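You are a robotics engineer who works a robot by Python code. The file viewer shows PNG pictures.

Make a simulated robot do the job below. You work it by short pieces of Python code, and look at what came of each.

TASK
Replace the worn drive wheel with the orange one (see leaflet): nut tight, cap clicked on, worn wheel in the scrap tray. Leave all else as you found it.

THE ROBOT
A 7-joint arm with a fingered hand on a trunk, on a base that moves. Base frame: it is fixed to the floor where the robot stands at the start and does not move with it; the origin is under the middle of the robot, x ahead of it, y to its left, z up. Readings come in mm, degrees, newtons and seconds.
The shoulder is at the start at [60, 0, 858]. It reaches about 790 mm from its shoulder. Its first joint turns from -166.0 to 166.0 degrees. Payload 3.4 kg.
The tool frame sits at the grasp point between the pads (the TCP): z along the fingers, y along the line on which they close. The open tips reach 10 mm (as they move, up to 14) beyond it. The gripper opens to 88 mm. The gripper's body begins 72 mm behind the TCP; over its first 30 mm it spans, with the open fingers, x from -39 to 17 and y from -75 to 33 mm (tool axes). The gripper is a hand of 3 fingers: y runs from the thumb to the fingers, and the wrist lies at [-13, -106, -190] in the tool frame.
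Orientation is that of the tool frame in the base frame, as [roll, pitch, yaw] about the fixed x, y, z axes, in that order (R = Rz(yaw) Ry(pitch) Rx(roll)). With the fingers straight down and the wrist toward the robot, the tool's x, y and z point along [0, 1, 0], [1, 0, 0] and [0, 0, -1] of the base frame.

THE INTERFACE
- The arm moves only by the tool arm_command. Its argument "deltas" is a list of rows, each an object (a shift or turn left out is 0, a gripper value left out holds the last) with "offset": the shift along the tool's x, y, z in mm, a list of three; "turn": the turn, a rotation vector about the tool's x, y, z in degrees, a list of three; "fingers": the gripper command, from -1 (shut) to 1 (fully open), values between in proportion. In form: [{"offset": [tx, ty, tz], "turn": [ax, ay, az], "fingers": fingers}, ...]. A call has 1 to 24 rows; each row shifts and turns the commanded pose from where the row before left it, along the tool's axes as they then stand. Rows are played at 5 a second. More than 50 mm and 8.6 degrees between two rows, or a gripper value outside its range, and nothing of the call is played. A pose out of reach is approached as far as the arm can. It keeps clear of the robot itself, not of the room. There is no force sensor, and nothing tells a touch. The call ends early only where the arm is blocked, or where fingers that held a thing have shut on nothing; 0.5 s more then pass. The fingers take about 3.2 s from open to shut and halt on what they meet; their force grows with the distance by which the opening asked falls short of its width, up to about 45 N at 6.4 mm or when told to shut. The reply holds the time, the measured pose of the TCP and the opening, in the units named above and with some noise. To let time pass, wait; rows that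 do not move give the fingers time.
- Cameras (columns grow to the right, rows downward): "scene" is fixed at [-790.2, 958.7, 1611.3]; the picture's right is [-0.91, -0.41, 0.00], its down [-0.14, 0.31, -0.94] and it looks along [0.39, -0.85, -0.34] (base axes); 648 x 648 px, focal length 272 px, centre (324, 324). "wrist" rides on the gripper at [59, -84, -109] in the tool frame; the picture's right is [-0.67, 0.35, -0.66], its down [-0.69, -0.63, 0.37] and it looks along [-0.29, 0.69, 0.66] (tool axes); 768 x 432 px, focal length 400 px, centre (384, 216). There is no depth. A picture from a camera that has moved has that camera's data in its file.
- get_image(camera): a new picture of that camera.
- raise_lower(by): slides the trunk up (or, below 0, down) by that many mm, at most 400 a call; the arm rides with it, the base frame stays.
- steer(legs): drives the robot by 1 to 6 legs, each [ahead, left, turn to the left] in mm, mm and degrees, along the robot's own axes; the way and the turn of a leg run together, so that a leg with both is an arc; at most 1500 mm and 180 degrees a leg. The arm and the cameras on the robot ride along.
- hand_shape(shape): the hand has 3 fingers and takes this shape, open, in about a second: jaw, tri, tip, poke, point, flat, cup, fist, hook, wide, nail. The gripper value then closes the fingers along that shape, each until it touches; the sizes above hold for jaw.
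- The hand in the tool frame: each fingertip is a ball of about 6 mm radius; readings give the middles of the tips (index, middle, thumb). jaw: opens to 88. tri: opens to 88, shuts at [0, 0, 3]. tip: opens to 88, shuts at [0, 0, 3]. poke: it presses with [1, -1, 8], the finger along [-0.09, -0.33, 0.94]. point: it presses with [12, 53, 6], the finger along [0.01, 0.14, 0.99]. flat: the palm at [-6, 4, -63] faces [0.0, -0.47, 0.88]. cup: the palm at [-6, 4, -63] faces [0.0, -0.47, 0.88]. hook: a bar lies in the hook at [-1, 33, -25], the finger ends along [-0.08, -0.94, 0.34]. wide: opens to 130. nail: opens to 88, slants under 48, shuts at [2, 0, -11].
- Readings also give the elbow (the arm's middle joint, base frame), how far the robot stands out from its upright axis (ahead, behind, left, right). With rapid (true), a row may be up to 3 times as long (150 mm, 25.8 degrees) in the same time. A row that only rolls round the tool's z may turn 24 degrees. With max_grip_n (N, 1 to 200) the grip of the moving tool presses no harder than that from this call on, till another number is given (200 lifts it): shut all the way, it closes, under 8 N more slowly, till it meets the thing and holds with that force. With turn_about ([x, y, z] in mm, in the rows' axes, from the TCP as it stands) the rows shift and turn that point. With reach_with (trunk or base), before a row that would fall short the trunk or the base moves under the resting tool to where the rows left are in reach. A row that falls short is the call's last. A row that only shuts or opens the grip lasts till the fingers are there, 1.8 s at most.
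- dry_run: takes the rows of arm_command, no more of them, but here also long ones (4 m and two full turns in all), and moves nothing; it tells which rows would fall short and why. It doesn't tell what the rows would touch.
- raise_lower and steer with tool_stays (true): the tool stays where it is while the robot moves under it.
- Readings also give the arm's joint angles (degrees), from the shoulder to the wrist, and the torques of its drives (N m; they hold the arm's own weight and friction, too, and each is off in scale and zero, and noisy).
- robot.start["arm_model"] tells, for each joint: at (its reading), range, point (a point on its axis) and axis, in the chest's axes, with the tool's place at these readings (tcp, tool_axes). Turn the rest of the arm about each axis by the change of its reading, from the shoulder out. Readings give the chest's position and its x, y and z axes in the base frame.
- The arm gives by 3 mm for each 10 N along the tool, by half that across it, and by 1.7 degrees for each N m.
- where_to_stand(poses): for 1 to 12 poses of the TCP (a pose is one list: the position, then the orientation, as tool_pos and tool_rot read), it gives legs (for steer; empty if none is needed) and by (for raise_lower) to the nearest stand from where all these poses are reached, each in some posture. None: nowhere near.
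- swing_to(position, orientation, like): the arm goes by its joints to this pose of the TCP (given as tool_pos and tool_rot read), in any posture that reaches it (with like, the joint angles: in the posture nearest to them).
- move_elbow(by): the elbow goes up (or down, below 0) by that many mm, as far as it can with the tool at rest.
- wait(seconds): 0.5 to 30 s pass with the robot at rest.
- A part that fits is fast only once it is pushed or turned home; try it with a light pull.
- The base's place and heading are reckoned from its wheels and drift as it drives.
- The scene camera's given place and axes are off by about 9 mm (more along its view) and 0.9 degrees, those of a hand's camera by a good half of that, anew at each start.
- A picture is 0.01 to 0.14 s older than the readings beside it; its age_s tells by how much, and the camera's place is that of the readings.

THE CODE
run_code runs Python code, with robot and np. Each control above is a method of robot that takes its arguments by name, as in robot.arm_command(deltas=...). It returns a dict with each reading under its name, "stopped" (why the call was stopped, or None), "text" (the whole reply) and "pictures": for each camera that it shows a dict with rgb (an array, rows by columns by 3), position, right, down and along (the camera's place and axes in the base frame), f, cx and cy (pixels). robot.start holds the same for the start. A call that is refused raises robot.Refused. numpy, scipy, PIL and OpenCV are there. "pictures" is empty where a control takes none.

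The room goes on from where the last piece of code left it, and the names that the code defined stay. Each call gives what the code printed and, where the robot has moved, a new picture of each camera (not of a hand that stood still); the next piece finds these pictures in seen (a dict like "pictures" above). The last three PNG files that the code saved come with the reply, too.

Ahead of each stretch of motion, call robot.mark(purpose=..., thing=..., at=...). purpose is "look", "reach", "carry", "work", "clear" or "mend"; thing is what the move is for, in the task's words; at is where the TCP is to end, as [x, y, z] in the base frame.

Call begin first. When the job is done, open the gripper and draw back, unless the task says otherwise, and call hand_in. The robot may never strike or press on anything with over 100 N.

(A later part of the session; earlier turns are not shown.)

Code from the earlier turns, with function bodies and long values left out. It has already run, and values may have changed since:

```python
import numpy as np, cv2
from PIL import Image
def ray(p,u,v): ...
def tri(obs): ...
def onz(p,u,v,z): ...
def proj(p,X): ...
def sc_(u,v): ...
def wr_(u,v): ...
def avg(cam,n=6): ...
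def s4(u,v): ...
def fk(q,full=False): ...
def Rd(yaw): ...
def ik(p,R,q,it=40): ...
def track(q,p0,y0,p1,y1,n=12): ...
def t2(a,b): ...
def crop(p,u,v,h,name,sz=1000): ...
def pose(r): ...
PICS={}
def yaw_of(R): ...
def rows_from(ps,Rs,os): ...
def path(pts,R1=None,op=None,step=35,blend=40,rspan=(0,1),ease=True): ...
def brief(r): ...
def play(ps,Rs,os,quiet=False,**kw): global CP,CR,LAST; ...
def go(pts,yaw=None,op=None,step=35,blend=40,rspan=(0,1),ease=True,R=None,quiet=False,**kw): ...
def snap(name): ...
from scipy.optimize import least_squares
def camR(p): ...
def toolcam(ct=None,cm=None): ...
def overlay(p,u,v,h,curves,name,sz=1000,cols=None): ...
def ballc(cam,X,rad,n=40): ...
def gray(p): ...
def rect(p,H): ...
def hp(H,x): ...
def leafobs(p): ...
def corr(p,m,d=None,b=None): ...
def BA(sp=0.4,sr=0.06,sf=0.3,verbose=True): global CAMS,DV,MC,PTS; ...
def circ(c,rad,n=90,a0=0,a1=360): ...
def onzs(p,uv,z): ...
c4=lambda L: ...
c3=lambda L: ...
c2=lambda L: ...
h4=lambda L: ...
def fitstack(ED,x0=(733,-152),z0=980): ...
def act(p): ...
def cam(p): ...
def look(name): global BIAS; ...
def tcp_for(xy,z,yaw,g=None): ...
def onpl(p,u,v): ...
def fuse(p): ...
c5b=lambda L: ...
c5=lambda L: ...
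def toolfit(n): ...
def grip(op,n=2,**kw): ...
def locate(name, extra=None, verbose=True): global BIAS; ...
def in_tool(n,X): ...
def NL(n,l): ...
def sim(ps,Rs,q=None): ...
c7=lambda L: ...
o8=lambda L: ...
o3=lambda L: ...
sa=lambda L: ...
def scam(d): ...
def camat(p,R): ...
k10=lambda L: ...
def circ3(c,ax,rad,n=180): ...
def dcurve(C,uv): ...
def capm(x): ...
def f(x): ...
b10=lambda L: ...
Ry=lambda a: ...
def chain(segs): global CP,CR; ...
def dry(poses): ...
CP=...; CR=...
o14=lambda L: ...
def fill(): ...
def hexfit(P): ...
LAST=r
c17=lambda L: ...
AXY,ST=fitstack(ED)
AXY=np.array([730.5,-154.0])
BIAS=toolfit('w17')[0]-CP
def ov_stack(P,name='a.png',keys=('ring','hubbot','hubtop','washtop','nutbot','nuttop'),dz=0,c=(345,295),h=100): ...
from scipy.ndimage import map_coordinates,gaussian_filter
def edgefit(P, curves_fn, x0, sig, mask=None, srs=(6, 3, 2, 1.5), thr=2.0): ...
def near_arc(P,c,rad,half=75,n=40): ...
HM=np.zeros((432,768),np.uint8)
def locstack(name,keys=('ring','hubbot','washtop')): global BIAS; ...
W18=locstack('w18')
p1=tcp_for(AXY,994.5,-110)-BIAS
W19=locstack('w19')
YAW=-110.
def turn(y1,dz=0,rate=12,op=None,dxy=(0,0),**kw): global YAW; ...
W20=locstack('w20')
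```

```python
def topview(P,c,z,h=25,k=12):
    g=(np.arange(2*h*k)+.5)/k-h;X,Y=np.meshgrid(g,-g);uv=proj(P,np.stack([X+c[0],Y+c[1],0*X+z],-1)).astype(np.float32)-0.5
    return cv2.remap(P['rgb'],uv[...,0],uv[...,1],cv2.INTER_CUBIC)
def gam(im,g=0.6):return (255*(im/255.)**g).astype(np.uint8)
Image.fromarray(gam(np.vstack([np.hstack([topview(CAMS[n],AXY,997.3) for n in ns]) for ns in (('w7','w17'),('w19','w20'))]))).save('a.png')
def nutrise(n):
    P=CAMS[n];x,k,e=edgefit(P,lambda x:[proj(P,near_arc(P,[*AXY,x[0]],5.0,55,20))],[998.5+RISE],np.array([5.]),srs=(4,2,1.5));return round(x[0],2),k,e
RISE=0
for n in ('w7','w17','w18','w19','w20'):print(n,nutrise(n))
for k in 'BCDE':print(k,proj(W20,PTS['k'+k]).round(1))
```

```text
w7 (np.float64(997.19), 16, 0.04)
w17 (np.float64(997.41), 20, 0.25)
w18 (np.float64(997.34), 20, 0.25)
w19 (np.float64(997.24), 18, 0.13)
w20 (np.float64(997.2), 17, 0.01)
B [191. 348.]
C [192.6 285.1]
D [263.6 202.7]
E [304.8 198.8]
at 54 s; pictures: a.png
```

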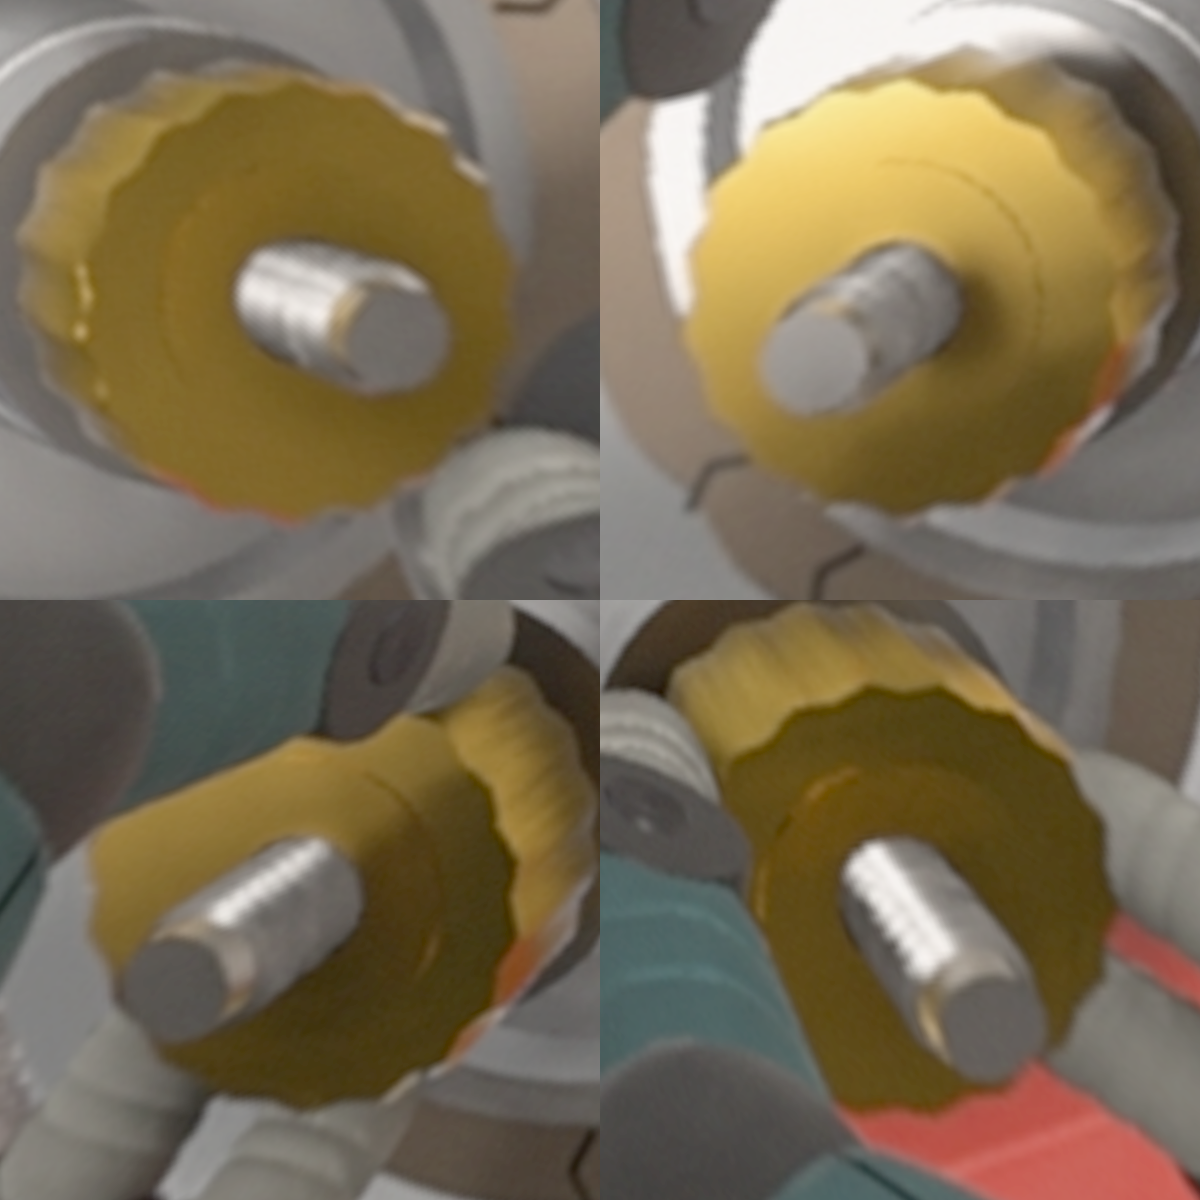

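```python
r=turn(160,dz=1.0,rate=14)
W21=locstack('w21');ov_stack(W21);print(nutrise('w21'))
Image.fromarray(gam(topview(W21,AXY,997.3))).save('b.png')
```

```text
t 57.6 pos [729.4, -155.2, 998.0] rot [179.7, 0.1, -110.0] err [-2.2 -1.6  1.2] [0.2 0.2 0. ] open 27.9 stopped None
   tips [[7.2, 19.9, 2.4], [-7.0, 19.4, 3.1], [0.7, -21.7, 3.3]] q [33.1, 51.0, 42.8, 57.4, -7.3, 109.9, -136.5] tau [-0.2, -15.0, 3.48, -5.51, 0.61, 0.72, 0.14]
w21 99 0.22 d [ 0.43 -0.52 -0.8  -0.01  0.01 -0.  ] tool [ 729.7 -155.   996.8] yaw 160.0 bias [-1.9 -1.4  0. ] axis in tool [-1.2 -0.4]
a.png origin 245 195 scale 6.0
(np.float64(998.43), 20, 0.25)
at 58 s; pictures: scene, wrist, a.png, b.png
```

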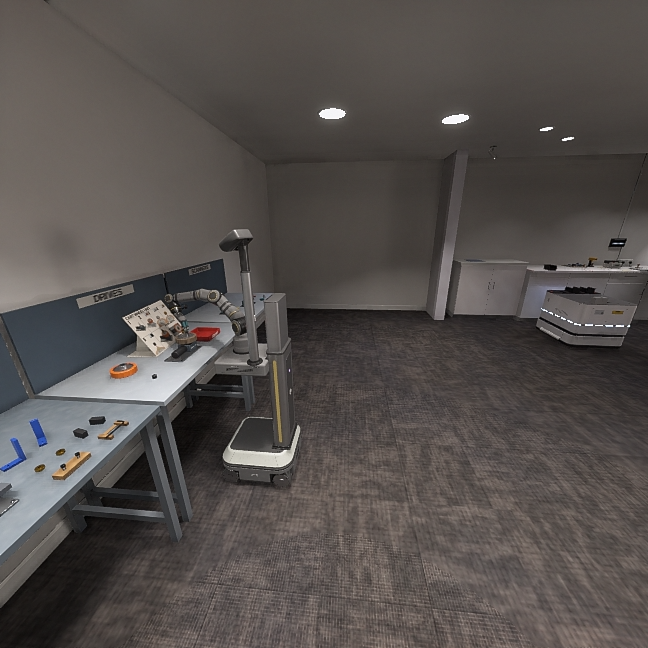

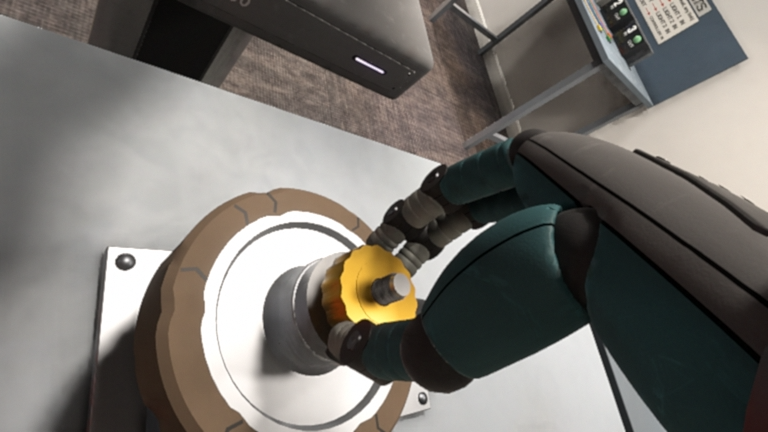

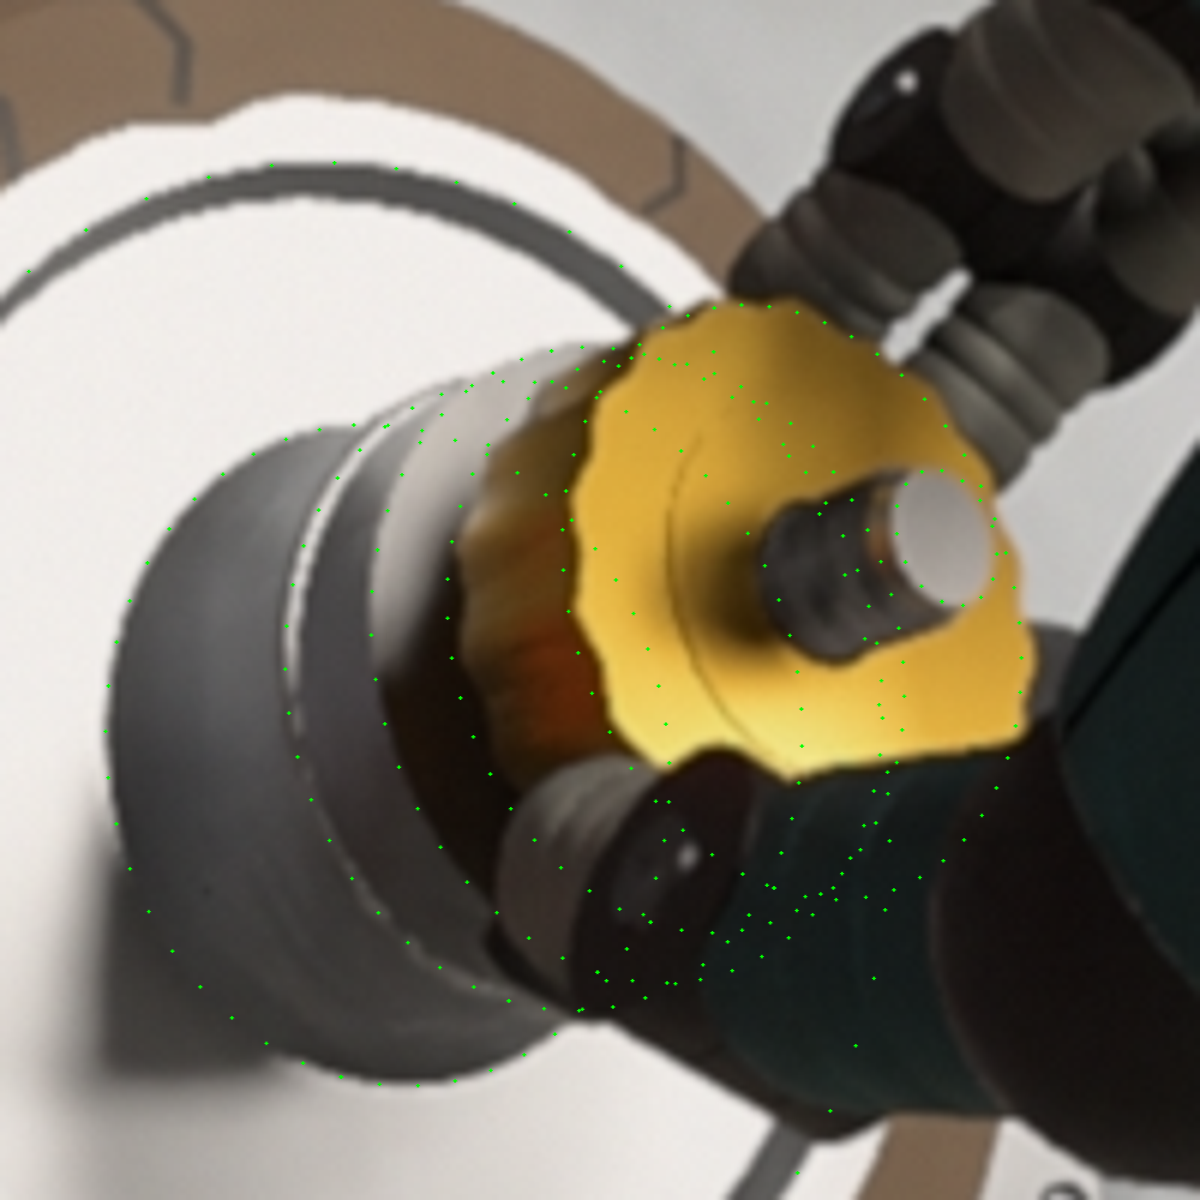

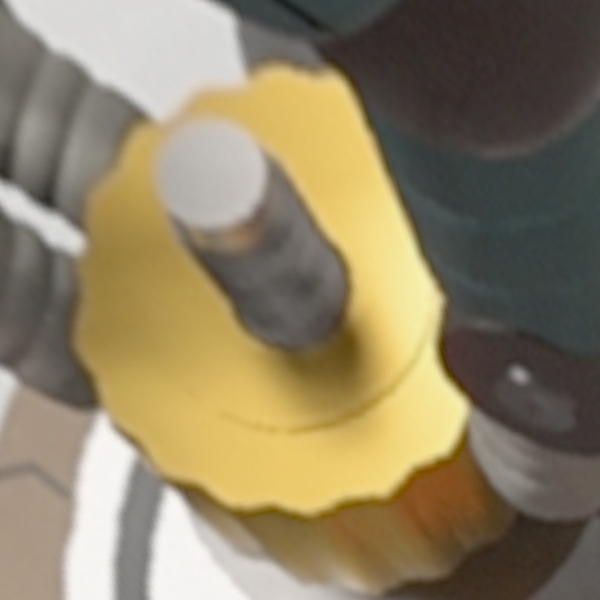

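```python
RISE=1.15;TURNS=270
B0=np.array([-1.6,-0.6,-0.6]);GX=np.zeros(3)
def stroke_ccw(name,y0=-110,y1=160,pull=2.5):
    global RISE,TURNS
    grip(50,1,quiet=True)
    tgt=np.r_[AXY,994.3+RISE]-B0
    turn(y0,dz=tgt[2]-CP[2],dxy=(tgt-CP)[:2],rate=20,op=50)
    locstack(name+'a')
    grip(0,2,max_grip_n=18)
    dz=(y1-y0)/360*1.5
    turn(y1,dz=dz+pull,rate=15);TURNS+=y1-y0;RISE+=dz
    P=locstack(name);ov_stack(P,dz=RISE);print('turned',TURNS,'expected',997.28+RISE,'seen',nutrise(name))
stroke_ccw('w22')
```

```text
t 62.8 pos [727.8, -154.1, 997.0] rot [179.8, -0.1, -20.0] err [-4.3 -0.7  1. ] [-0.2 -0.  -0. ] open 50.0 stopped None
   tips [[6.3, 31.6, 3.4], [-6.9, 31.3, 4.0], [0.5, -30.9, 3.0]] q [19.0, 37.4, 36.2, 76.5, -42.1, 104.3, 146.9] tau [0.09, -11.53, 1.77, -5.06, -0.25, 0.37, 0.1]
w22a 108 0.2 d [ 1.39 -0.33 -0.94  0.   -0.    0.  ] tool [ 729.6 -154.4  996.6] yaw -110.0 bias [-2.5 -1.   0.5] axis in tool [ 0.7 -0.7]
t 64.6 pos [728.0, -154.6, 996.8] rot [179.9, -0.1, -20.0] err [-4.1 -1.2  0.8] [-0.1 -0.1 -0. ] open 27.1 stopped None
   tips [[7.6, 19.0, 4.6], [-8.0, 18.8, 3.5], [0.9, -22.9, 2.7]] q [19.1, 37.4, 36.2, 76.6, -42.1, 104.3, 146.9] tau [0.16, -12.33, 2.27, -4.76, -0.12, 0.34, 0.06]
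t 69.0 pos [729.2, -153.8, 998.8] rot [179.7, 0.2, -109.9] err [-2.9 -0.4 -0.9] [0.3 0.2 0.1] open 27.4 stopped None
   tips [[6.8, 20.1, 3.1], [-8.2, 19.8, 3.1], [0.9, -22.9, 2.7]] q [32.5, 50.3, 41.4, 57.2, -6.2, 110.1, -137.1] tau [1.26, -15.74, 2.82, -6.49, 0.0, 1.04, 0.17]
w22 105 0.24 d [ 0.51 -1.08 -0.19 -0.01  0.   -0.  ] tool [ 730.  -154.2  998.7] yaw 160.1 bias [-2.1 -0.8 -0.9] axis in tool [-0.4 -0.4]
a.png origin 245 195 scale 6.0
turned 540 expected 999.555 seen (np.float64(999.6), 19, 0.04)
at 69 s; pictures: scene, wrist, a.png
```

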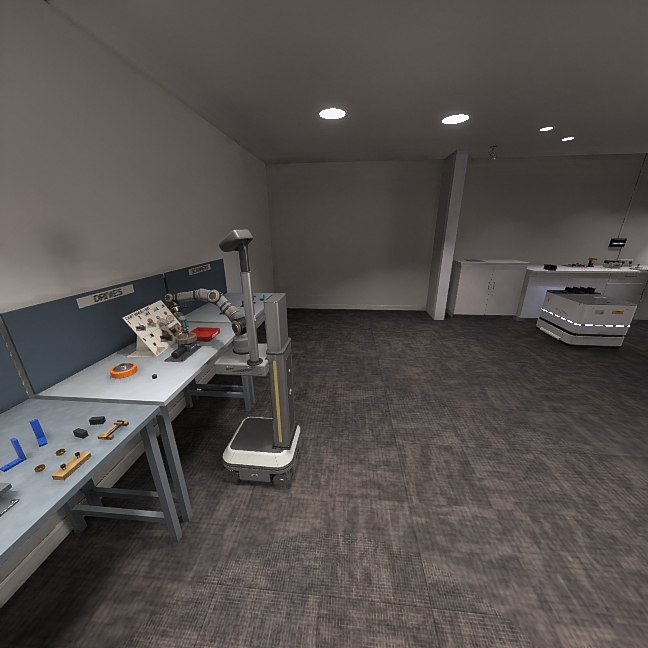

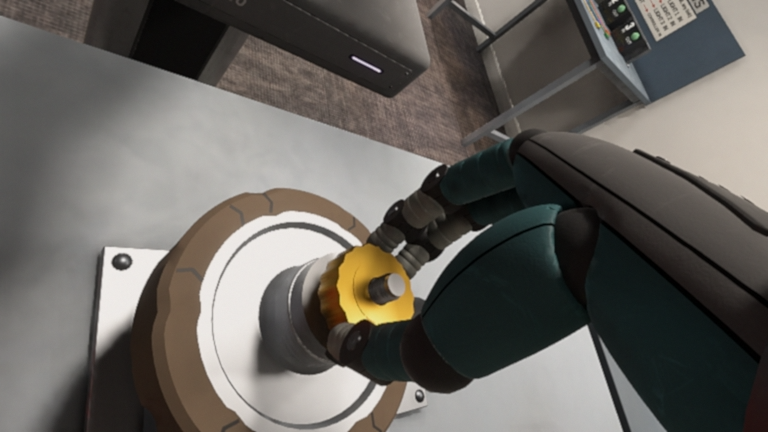

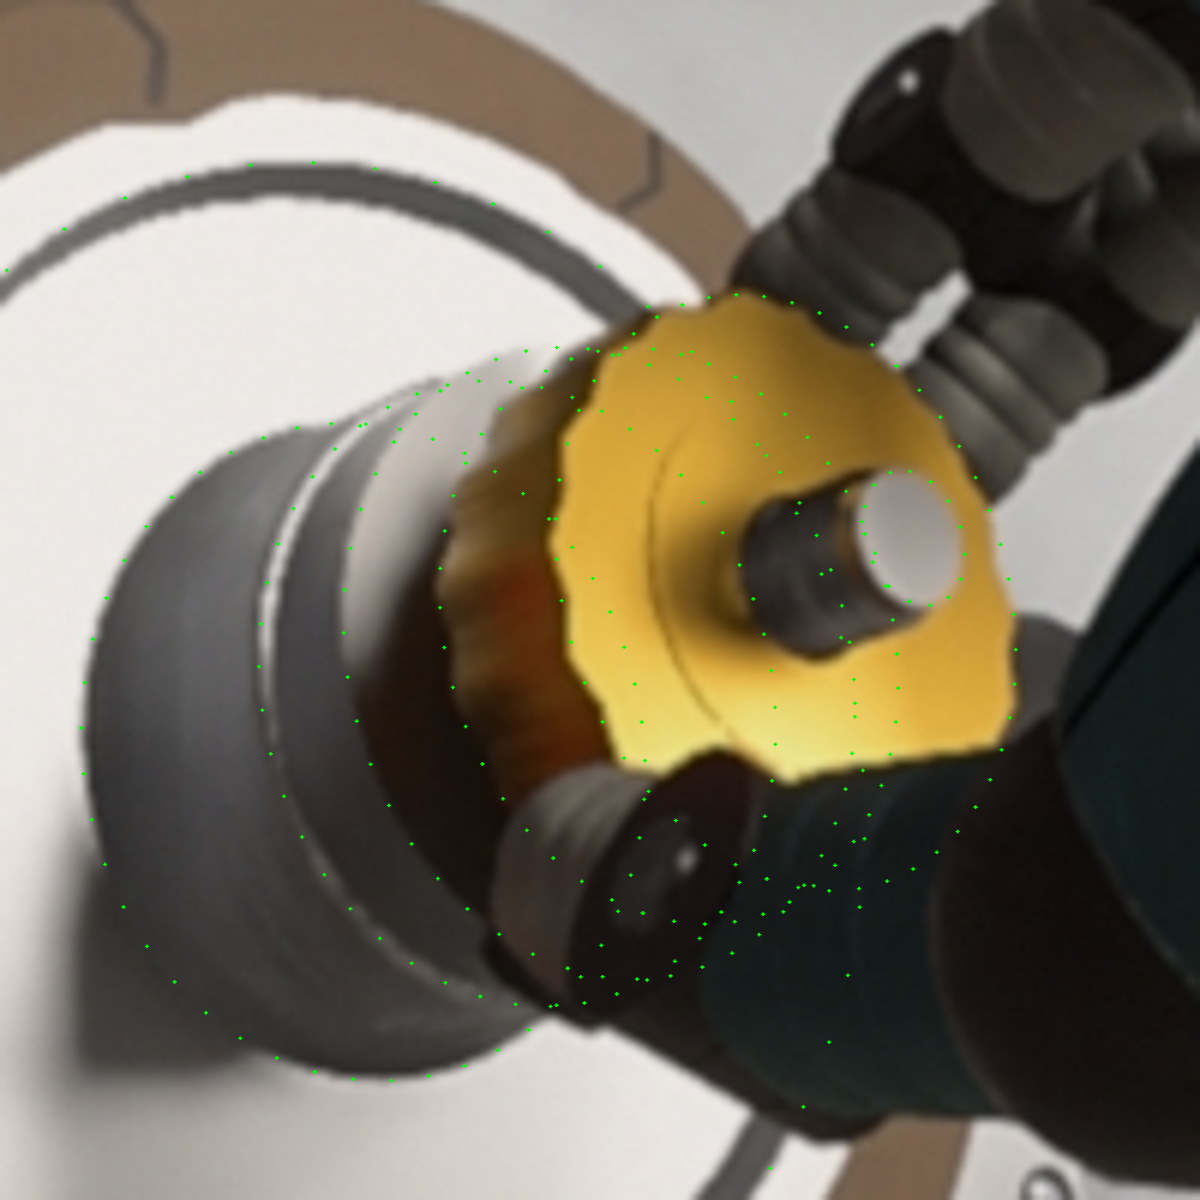

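```python
B0=np.array([-2.0,-0.8,0.0])
stroke_ccw('w23',pull=3.5)
```

```text
t 74.3 pos [729.6, -153.2, 1000.8] rot [-179.9, 0.0, -20.0] err [-2.9  0.   4.2] [ 0.1 -0.  -0. ] open 50.9 stopped None
   tips [[7.1, 31.3, 3.0], [-7.3, 30.8, 3.4], [0.7, -32.2, 2.9]] q [19.3, 37.5, 36.5, 76.2, -42.3, 104.5, 146.6] tau [0.0, -11.52, 1.71, -4.91, -0.35, 0.37, 0.11]
w23a 111 0.22 d [ 0.73 -0.63 -1.94  0.    0.01  0.  ] tool [ 730.  -154.4  998.3] yaw -110.0 bias [-2.5 -1.2  1.7] axis in tool [ 0.4 -0.6]
t 76.0 pos [730.1, -153.1, 1000.3] rot [-179.9, -0.1, -20.0] err [-2.4  0.1  3.7] [ 0.1 -0.1  0. ] open 28.3 stopped None
   tips [[6.8, 19.8, 2.8], [-6.7, 20.2, 2.5], [0.3, -22.9, 3.4]] q [19.2, 37.6, 36.5, 76.1, -42.3, 104.5, 146.7] tau [0.35, -12.33, 2.14, -4.91, -0.16, 0.43, 0.02]
t 80.5 pos [730.4, -154.3, 1000.5] rot [179.7, 0.0, -110.1] err [-2.1 -1.1 -0.7] [ 0.1  0.3 -0.1] open 26.9 stopped None
   tips [[8.3, 20.1, 2.8], [-7.6, 20.9, 2.6], [-0.1, -21.9, 2.7]] q [32.9, 50.7, 42.6, 56.8, -7.0, 110.4, -136.5] tau [-0.01, -16.28, 3.61, -6.84, 0.63, 0.64, 0.03]
w23 108 0.22 d [ 0.6  -0.81 -0.22 -0.01  0.   -0.  ] tool [ 730.3 -154.6 1000.4] yaw 159.9 bias [-2.2 -1.4 -0.8] axis in tool [-0.6  0. ]
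a.png origin 245 195 scale 6.0
turned 810 expected 1000.68 seen (np.float64(1000.75), 17, 0.24)
at 80 s; pictures: scene, wrist, a.png
```

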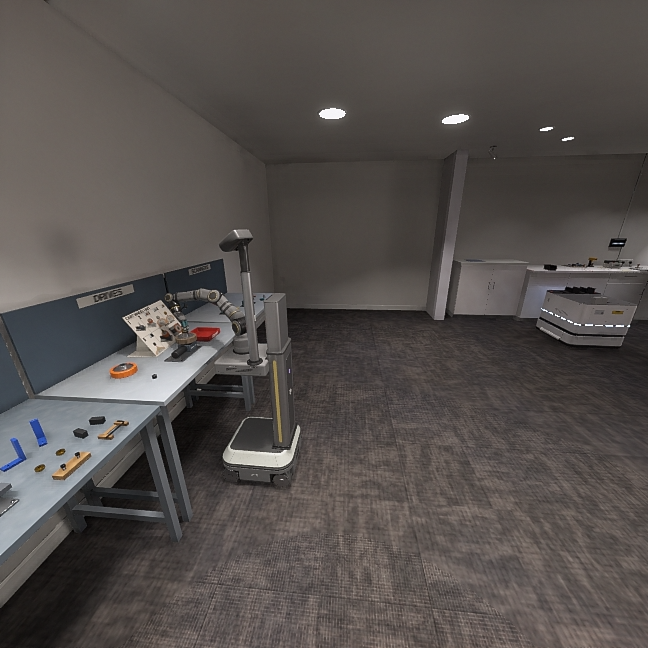

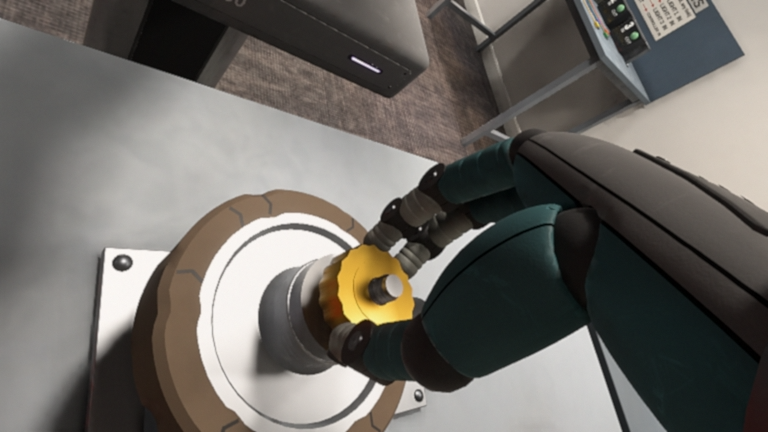

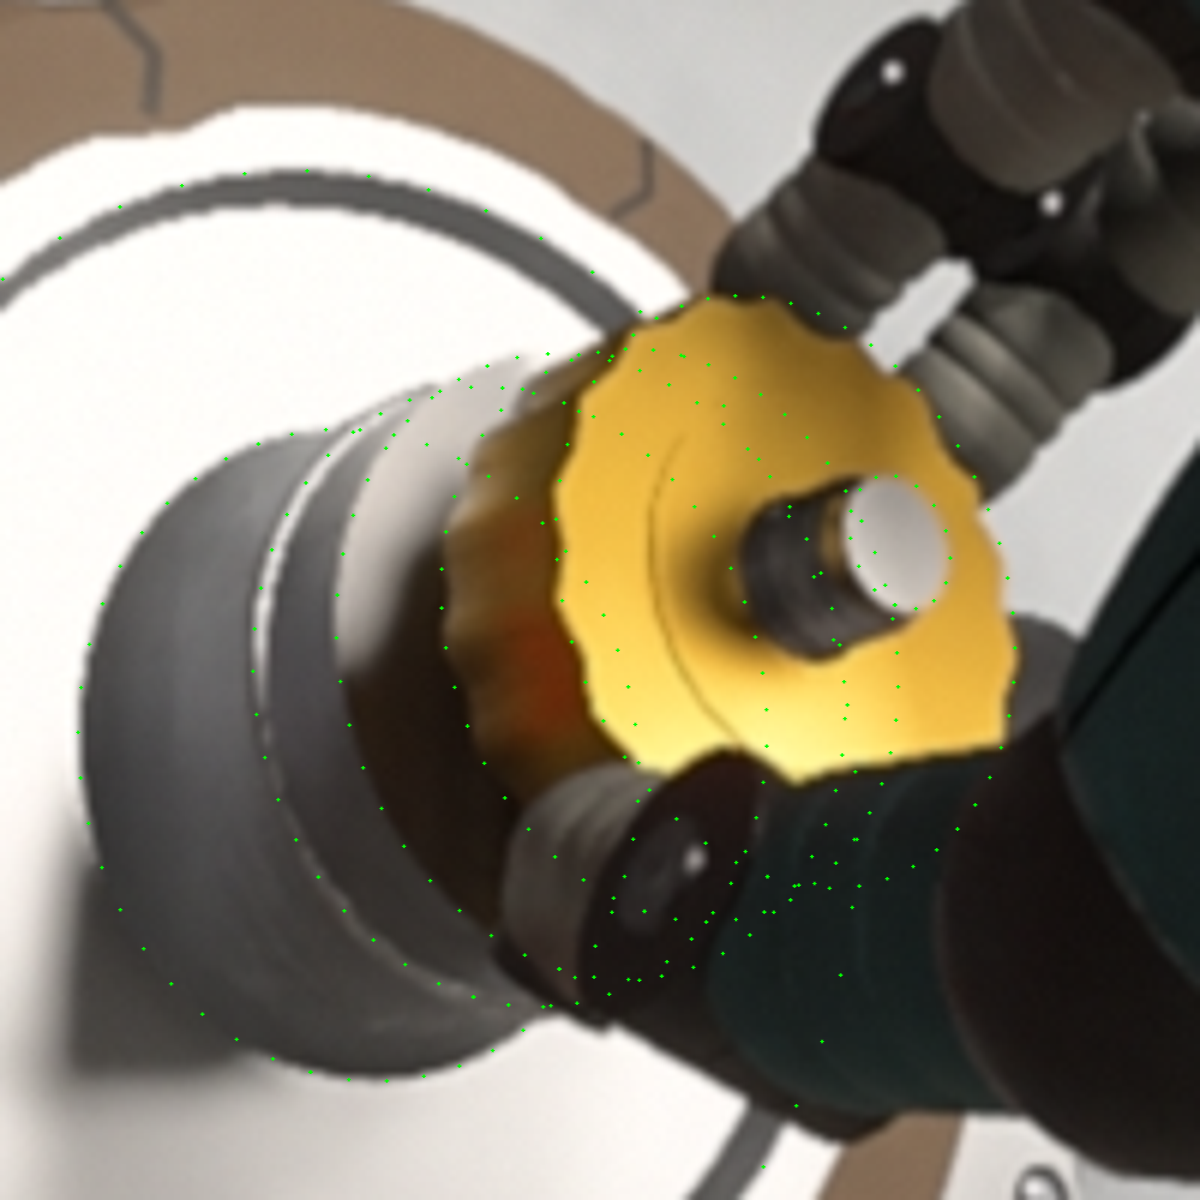

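```python
B0=np.array([-2.2,-1.1,1.0])
stroke_ccw('w24',pull=3.5)
```

```text
t 85.7 pos [729.5, -154.3, 1000.8] rot [180.0, 0.0, -20.2] err [-3.2 -1.4  4.1] [-0.   0.  -0.2] open 50.9 stopped None
   tips [[7.1, 31.3, 5.0], [-6.8, 30.7, 4.2], [-0.3, -31.0, 2.9]] q [20.6, 38.1, 38.9, 76.1, -43.5, 105.5, 147.6] tau [-0.03, -11.41, 1.9, -5.01, -0.23, 0.38, 0.11]
w24a 106 0.21 d [ 0.52  0.18 -1.61  0.01  0.    0.  ] tool [ 729.8 -154.7  999.3] yaw -110.2 bias [-2.9 -1.8  2.6] axis in tool [ 0.4 -0.9]
t 87.4 pos [729.5, -154.4, 1000.4] rot [180.0, 0.0, -20.0] err [-3.2 -1.5  3.7] [0. 0. 0.] open 29.2 stopped None
   tips [[8.1, 18.4, 2.1], [-7.9, 19.7, 2.6], [0.6, -22.6, 2.6]] q [20.6, 38.1, 38.9, 76.1, -43.4, 105.4, 147.5] tau [0.44, -12.21, 2.11, -5.22, -0.25, 0.41, 0.04]
t 91.7 pos [729.8, -153.3, 1003.0] rot [180.0, -0.3, -109.9] err [-2.9 -0.4  1.7] [-0.3  0.1  0.1] open 27.9 stopped None
   tips [[6.9, 19.8, 3.3], [-6.7, 20.7, 4.3], [0.6, -22.6, 2.6]] q [33.4, 51.3, 44.8, 56.5, -8.5, 111.0, -135.5] tau [0.82, -17.12, 3.7, -6.84, 0.53, 1.19, 0.12]
w24 107 0.2 d [ 0.53  0.05 -0.8   0.    0.   -0.  ] tool [ 730.2 -153.5 1002.1] yaw 160.2 bias [-2.5 -0.6  0.8] axis in tool [ 0.4 -0.4]
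a.png origin 245 195 scale 6.0
turned 1080 expected 1001.805 seen (np.float64(1001.92), 20, 0.25)
at 92 s; pictures: scene, wrist, a.png
```

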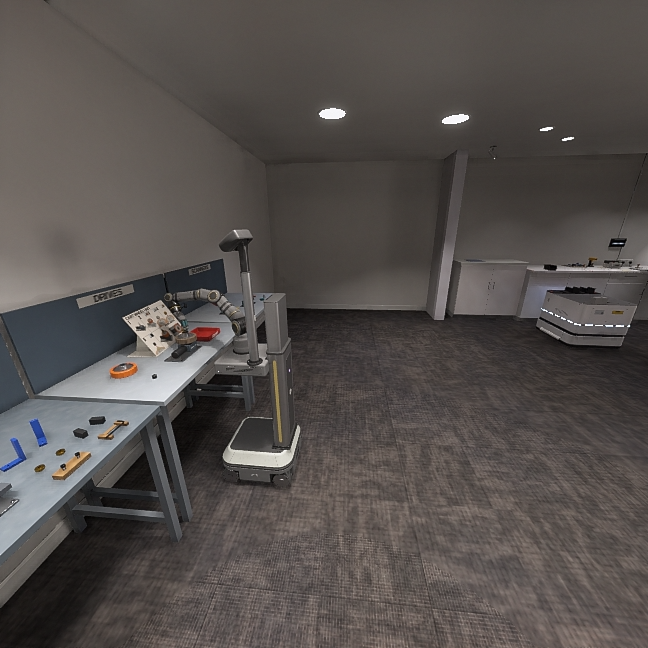

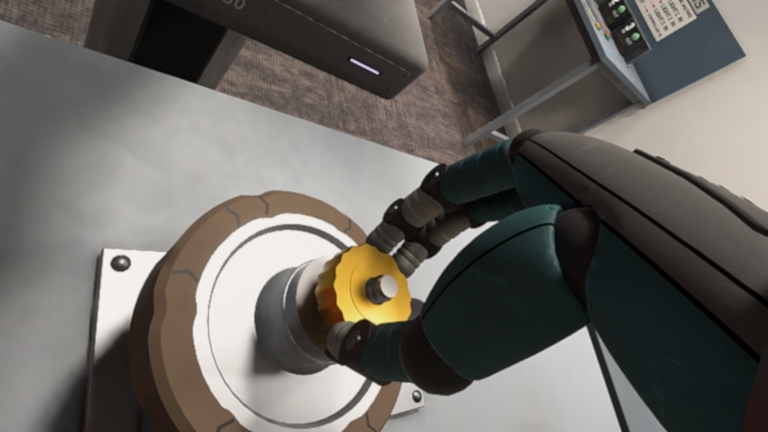

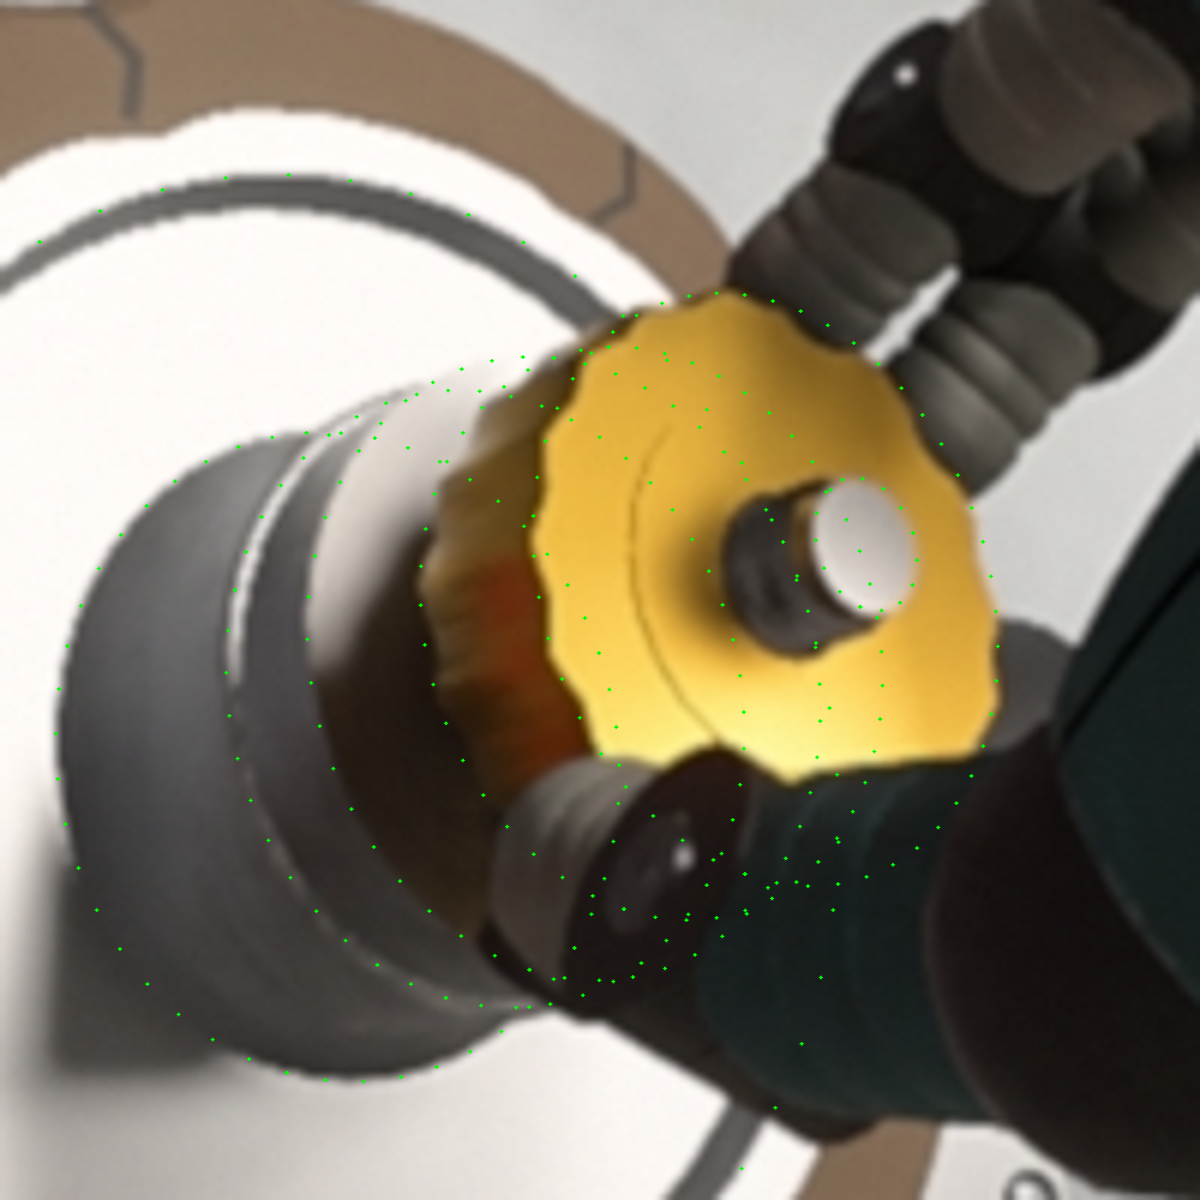

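```python
B0=np.array([-2.6,-1.3,3.4])
stroke_ccw('w25',pull=3.5)
```

```text
t 96.9 pos [728.9, -154.2, 999.9] rot [179.8, -0.2, -19.9] err [-4.2 -1.5  4.5] [-0.3 -0.1  0.1] open 50.0 stopped None
   tips [[6.6, 31.4, 2.5], [-8.1, 30.5, 2.9], [0.1, -31.1, 3.0]] q [21.3, 38.3, 40.2, 76.3, -44.2, 105.8, 148.0] tau [0.13, -11.4, 1.98, -4.98, -0.24, 0.38, 0.12]
w25a 109 0.05 d [ 0.44  0.46 -0.89  0.01  0.   -0.  ] tool [ 729.2 -154.2  999.1] yaw -109.9 bias [-3.9 -1.5  3.6] axis in tool [ 1.2 -0.6]
t 98.9 pos [728.9, -154.3, 999.7] rot [179.8, -0.2, -19.8] err [-4.2 -1.6  4.3] [-0.3 -0.1  0.2] open 28.8 stopped None
   tips [[7.6, 19.9, 2.4], [-7.0, 19.8, 2.8], [1.5, -23.1, 1.6]] q [21.3, 38.3, 40.2, 76.4, -44.3, 105.7, 147.9] tau [0.42, -11.97, 2.09, -4.91, -0.35, 0.44, 0.06]
t 103.6 pos [729.1, -153.8, 1001.6] rot [179.8, 0.1, -109.8] err [-4.  -1.1  1.6] [0.2 0.2 0.2] open 27.6 stopped None
   tips [[7.3, 20.3, 3.6], [-8.0, 19.8, 2.7], [-1.7, -23.0, 3.2]] q [33.1, 50.7, 43.2, 56.9, -7.3, 110.6, -136.3] tau [0.34, -14.55, 3.29, -5.16, 0.37, 1.17, 0.12]
w25 105 0.21 d [ 0.86 -0.56 -0.42 -0.01  0.   -0.  ] tool [ 729.9 -154.5 1001.6] yaw 160.2 bias [-3.2 -1.8  1.5] axis in tool [-0.7 -0.4]
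a.png origin 245 195 scale 6.0
turned 1350 expected 1002.93 seen (np.float64(1002.97), 20, 0.03)
at 104 s; pictures: scene, wrist, a.png
```

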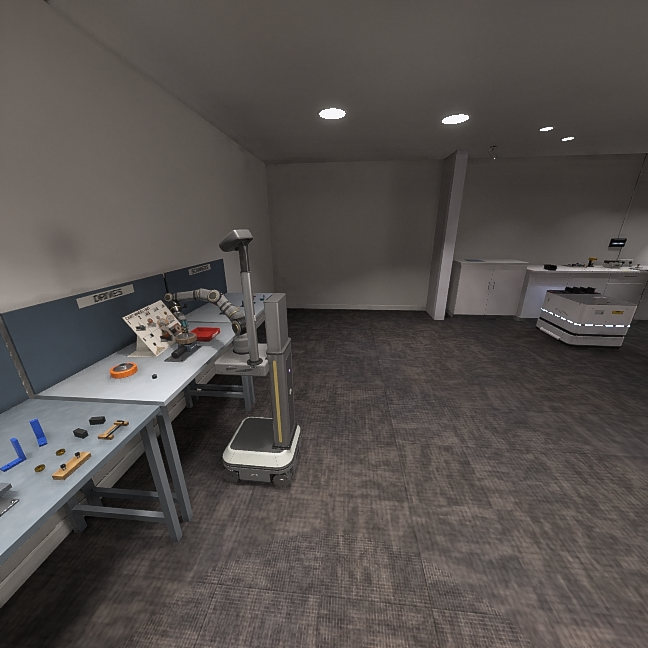

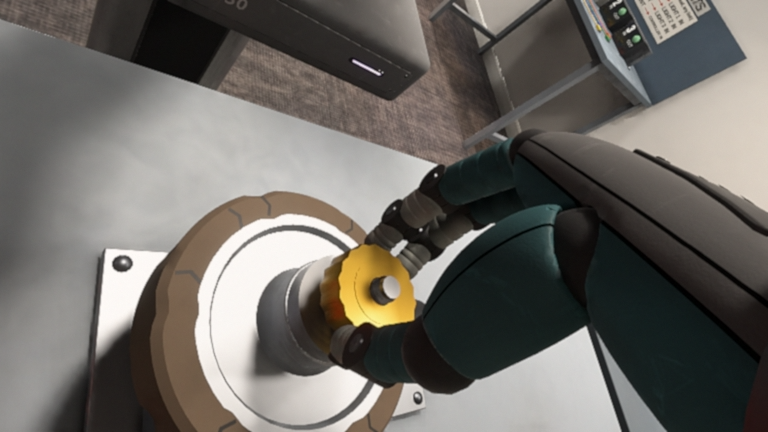

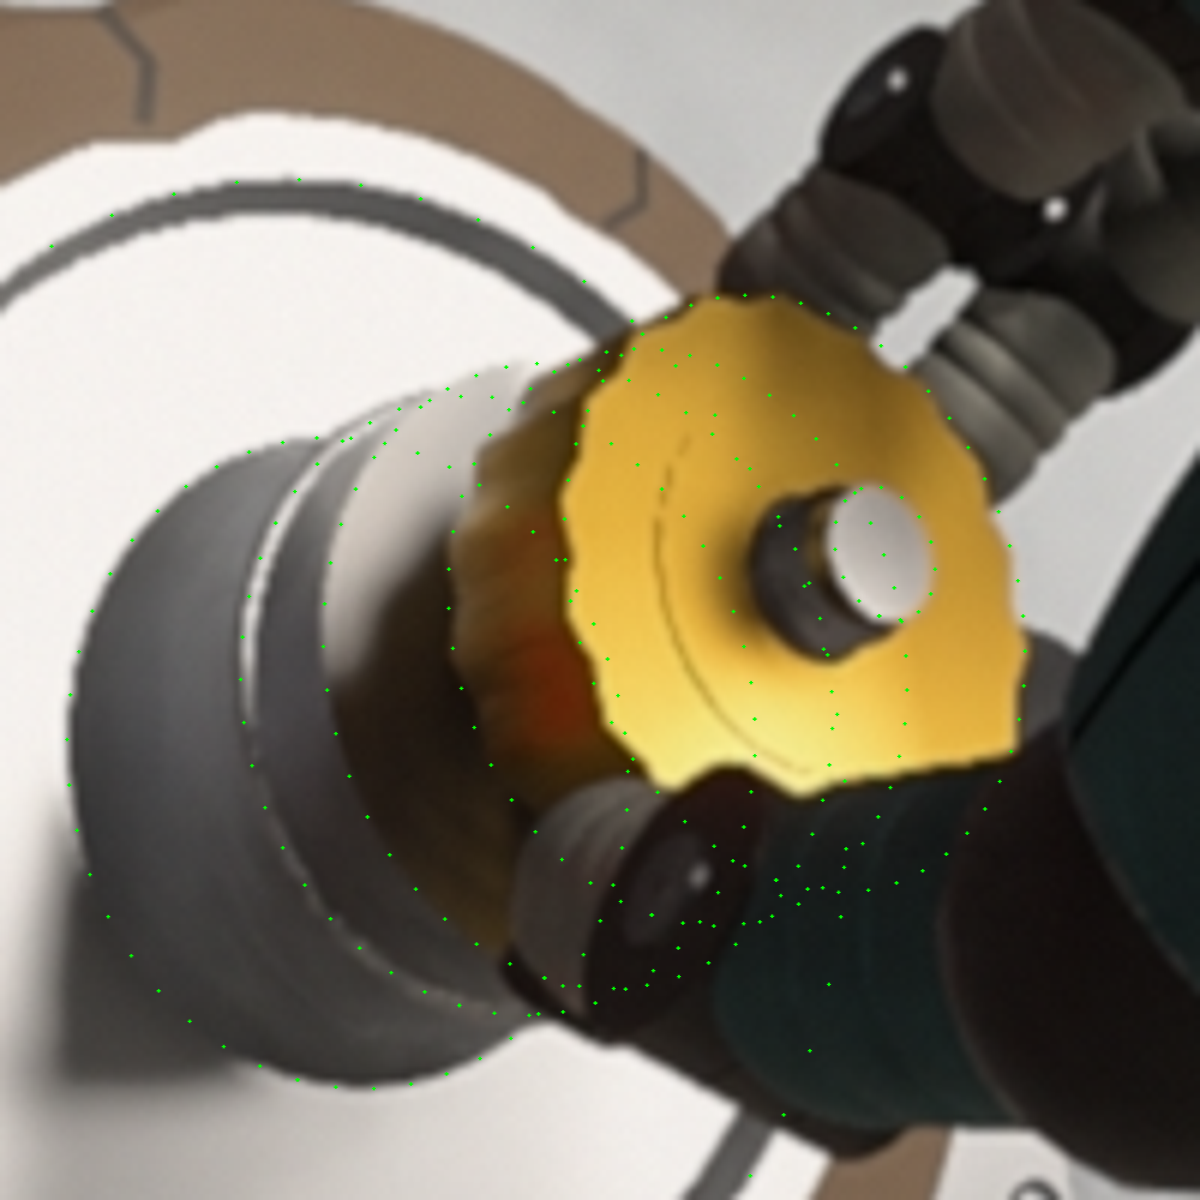

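```python
def nutrise(n,z0=None):
    P=CAMS[n];z0=997.28+RISE if z0 is None else z0
    best=None
    for dz in (0,1.5,3):
        x,k,e=edgefit(P,lambda x:[proj(P,near_arc(P,[*AXY,x[0]],18.1,60,40)),proj(P,near_arc(P,[*AXY,x[0]-11.6],18.3,45,30))]+([proj(P,near_arc(P,[*AXY,x[0]],5.0,55,30))] if z0<1006 else []),[z0+dz],np.array([5.]),HM,srs=(3,2,1.5))
        if best is None or k>best[1]:best=(round(float(x[0]),2),k,e)
    return best
print(nutrise('w25'),nutrise('w24',1001.8),nutrise('w19',997.3))
def stroke_ccw(name,y0=-112,y1=168,pull=3.5):
    global RISE,TURNS,B0
    grip(50,1,quiet=True)
    tgt=np.r_[AXY,994.0+RISE]-B0
    turn(y0,dz=tgt[2]-CP[2],dxy=(tgt-CP)[:2],rate=21,op=50,quiet=True)
    assert not LAST['stopped']
    locstack(name+'a');B0=BIAS+[0.3,0,0.6]
    grip(0,2,max_grip_n=18,quiet=True)
    dz=(y1-y0)/360*1.5
    turn(y1,dz=dz+pull,rate=17);TURNS+=y1-y0;RISE+=dz
    assert not LAST['stopped']
    P=locstack(name);ov_stack(P,dz=RISE);z=nutrise(name);print('turned',TURNS,'expected',997.28+RISE,'seen',z)
    return z[0]-997.28-RISE
B0=np.array([-3.5,-1.6,4.2])
for i in (26,27):
    e=stroke_ccw('w%d'%i)
    if abs(e)>0.6:break
```

```text
(1002.95, 80, 0.37) (1001.97, 79, 0.26) (997.26, 78, 0.25)
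w26a 111 0.22 d [ 0.38  0.11 -1.8   0.01 -0.    0.  ] tool [ 731.  -153.2  999.4] yaw -111.9 bias [-3.  -0.8  4. ] axis in tool [-0.1  0.9]
t 114.6 pos [729.8, -154.8, 1005.7] rot [-179.9, 0.4, -101.8] err [-4.2 -2.4  5.6] [ 0.4 -0.2  0.2] open 28.9 stopped None
   tips [[7.5, 19.7, 3.3], [-8.5, 20.6, 2.8], [-0.5, -22.3, 2.1]] q [30.5, 52.2, 43.5, 53.8, -11.5, 114.5, -142.7] tau [-0.52, -13.11, 3.04, -4.79, 0.35, 0.09, 0.03]
w26 111 0.23 d [ 0.67 -0.98 -0.37 -0.02 -0.   -0.  ] tool [ 731.2 -155.1 1005.2] yaw 168.2 bias [-2.8 -2.7  5. ] axis in tool [-0.9  1. ]
a.png origin 245 195 scale 6.0
turned 1630 expected 1004.0966666666667 seen (1009.22, 45, 0.51)
at 115 s; pictures: scene, wrist, a.png
```

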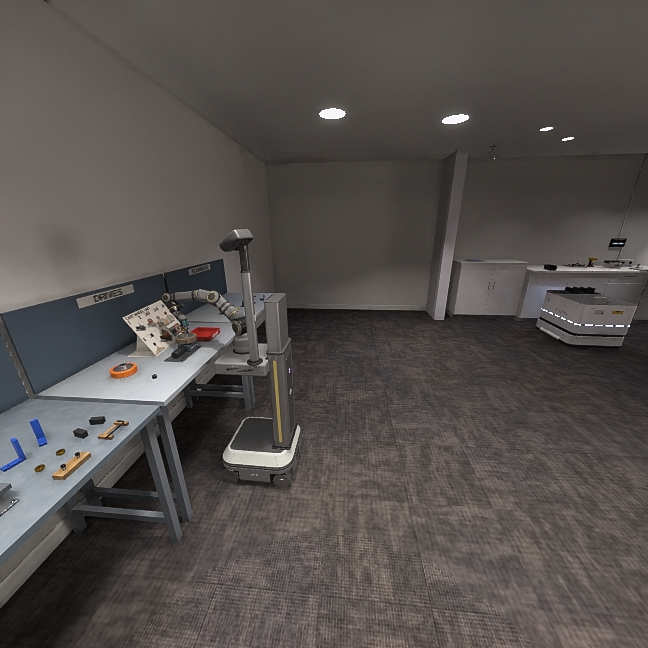

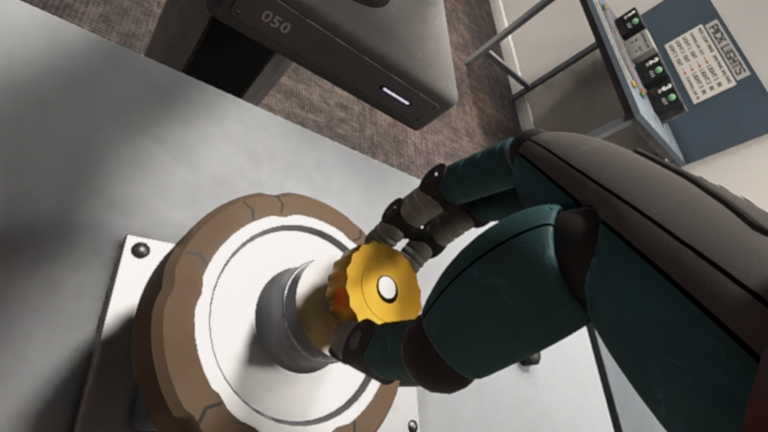

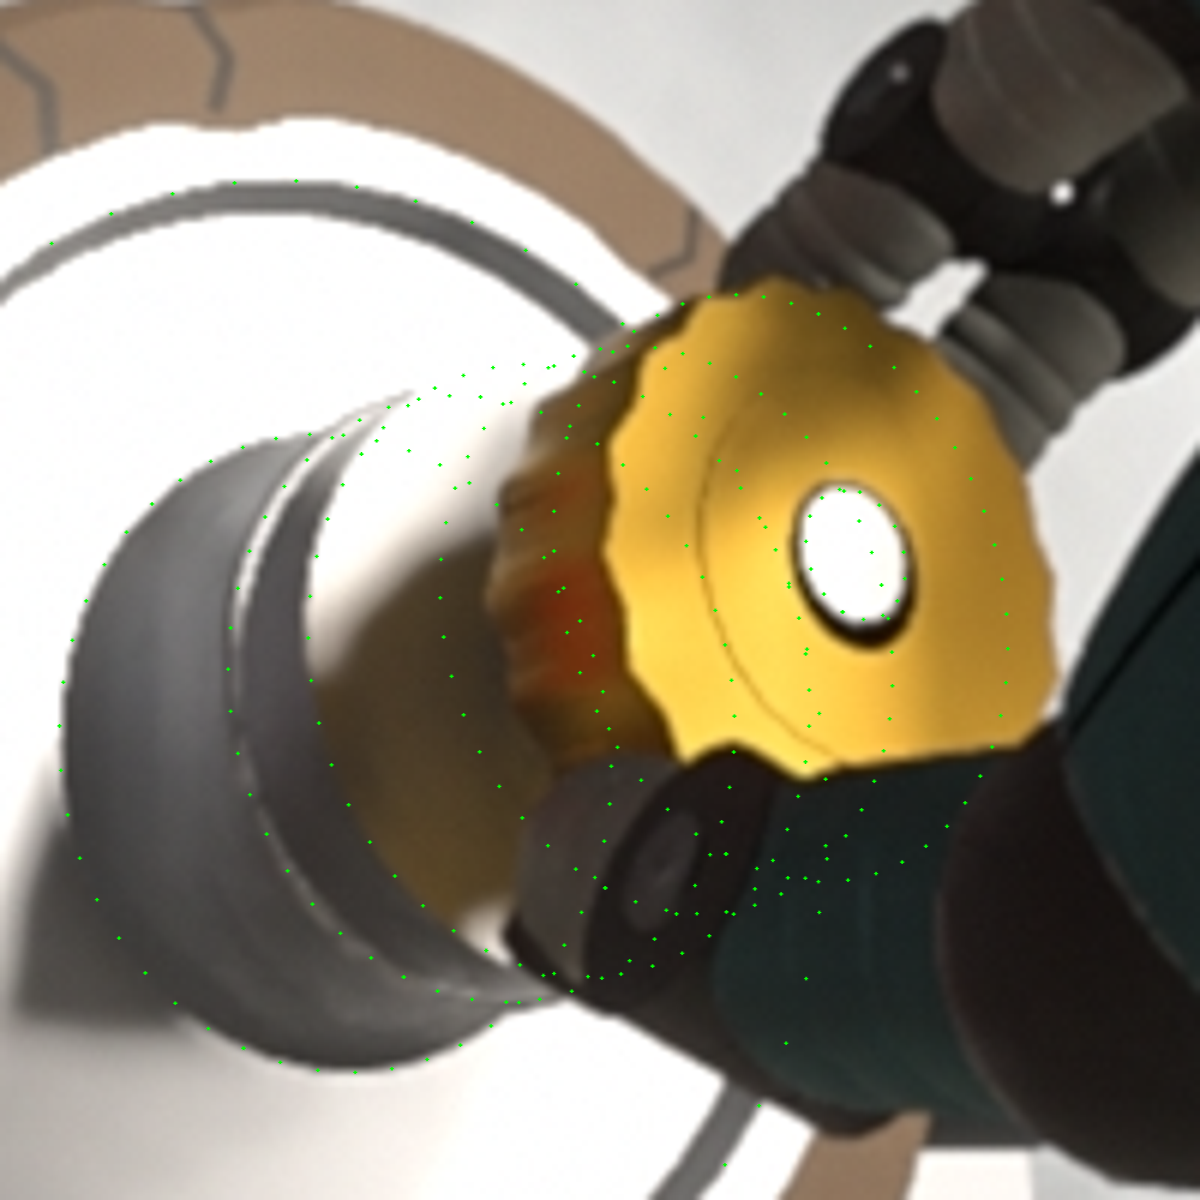

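```python
NUTXY=NL(630,-108)
robot.mark(purpose='carry',thing='nut',at=[*NUTXY,863])
zs=np.array([1,3,6,10,14,18,23,29,35,40]);ys=168-np.array([1,3,6,10,14,18,23,29,35,41])
ps=[CP+[0,0,z] for z in zs];Rs=[Rd(y) for y in ys]
d=robot.dry_run(deltas=rows_from(ps,Rs,[None]*len(ps)));print(d['text'])
if 'every row' in d['text']:
    r=play(ps,Rs,[0]*len(ps),max_grip_n=10);YAW=ys[-1]
    W27=locstack('w27');ov_stack(W27,keys=('ring','hubbot','hubtop','washtop'),c=(325,305))
```

```text
every row is in reach
fingertips at the last pose, as now bent (base frame): [[712.0, -142.0, 1042.0], [724.0, -132.0, 1042.0], [743.0, -171.0, 1042.0]]
t 117.0 pos [730.5, -153.4, 1043.0] rot [179.7, -0.1, -143.1] err [-3.5 -1.   2.9] [ 0.2  0.3 -0.1] open 29.1 stopped None
   tips [[6.5, 19.9, 3.7], [-7.6, 21.6, 2.3], [-0.8, -22.7, 2.2]] q [42.3, 40.0, 42.3, 66.0, 8.6, 97.6, -112.2] tau [0.68, -12.69, 2.74, -4.87, 0.54, 0.17, 0.12]
w27 122 0.24 d [ 0.19 -0.82  0.36 -0.02 -0.   -0.  ] tool [ 730.5 -153.7 1044.2] yaw 126.9 bias [-3.5 -1.3  4.1] axis in tool [ 0.2 -0.3]
a.png origin 225 205 scale 6.0
at 117 s; pictures: scene, wrist, a.png
```

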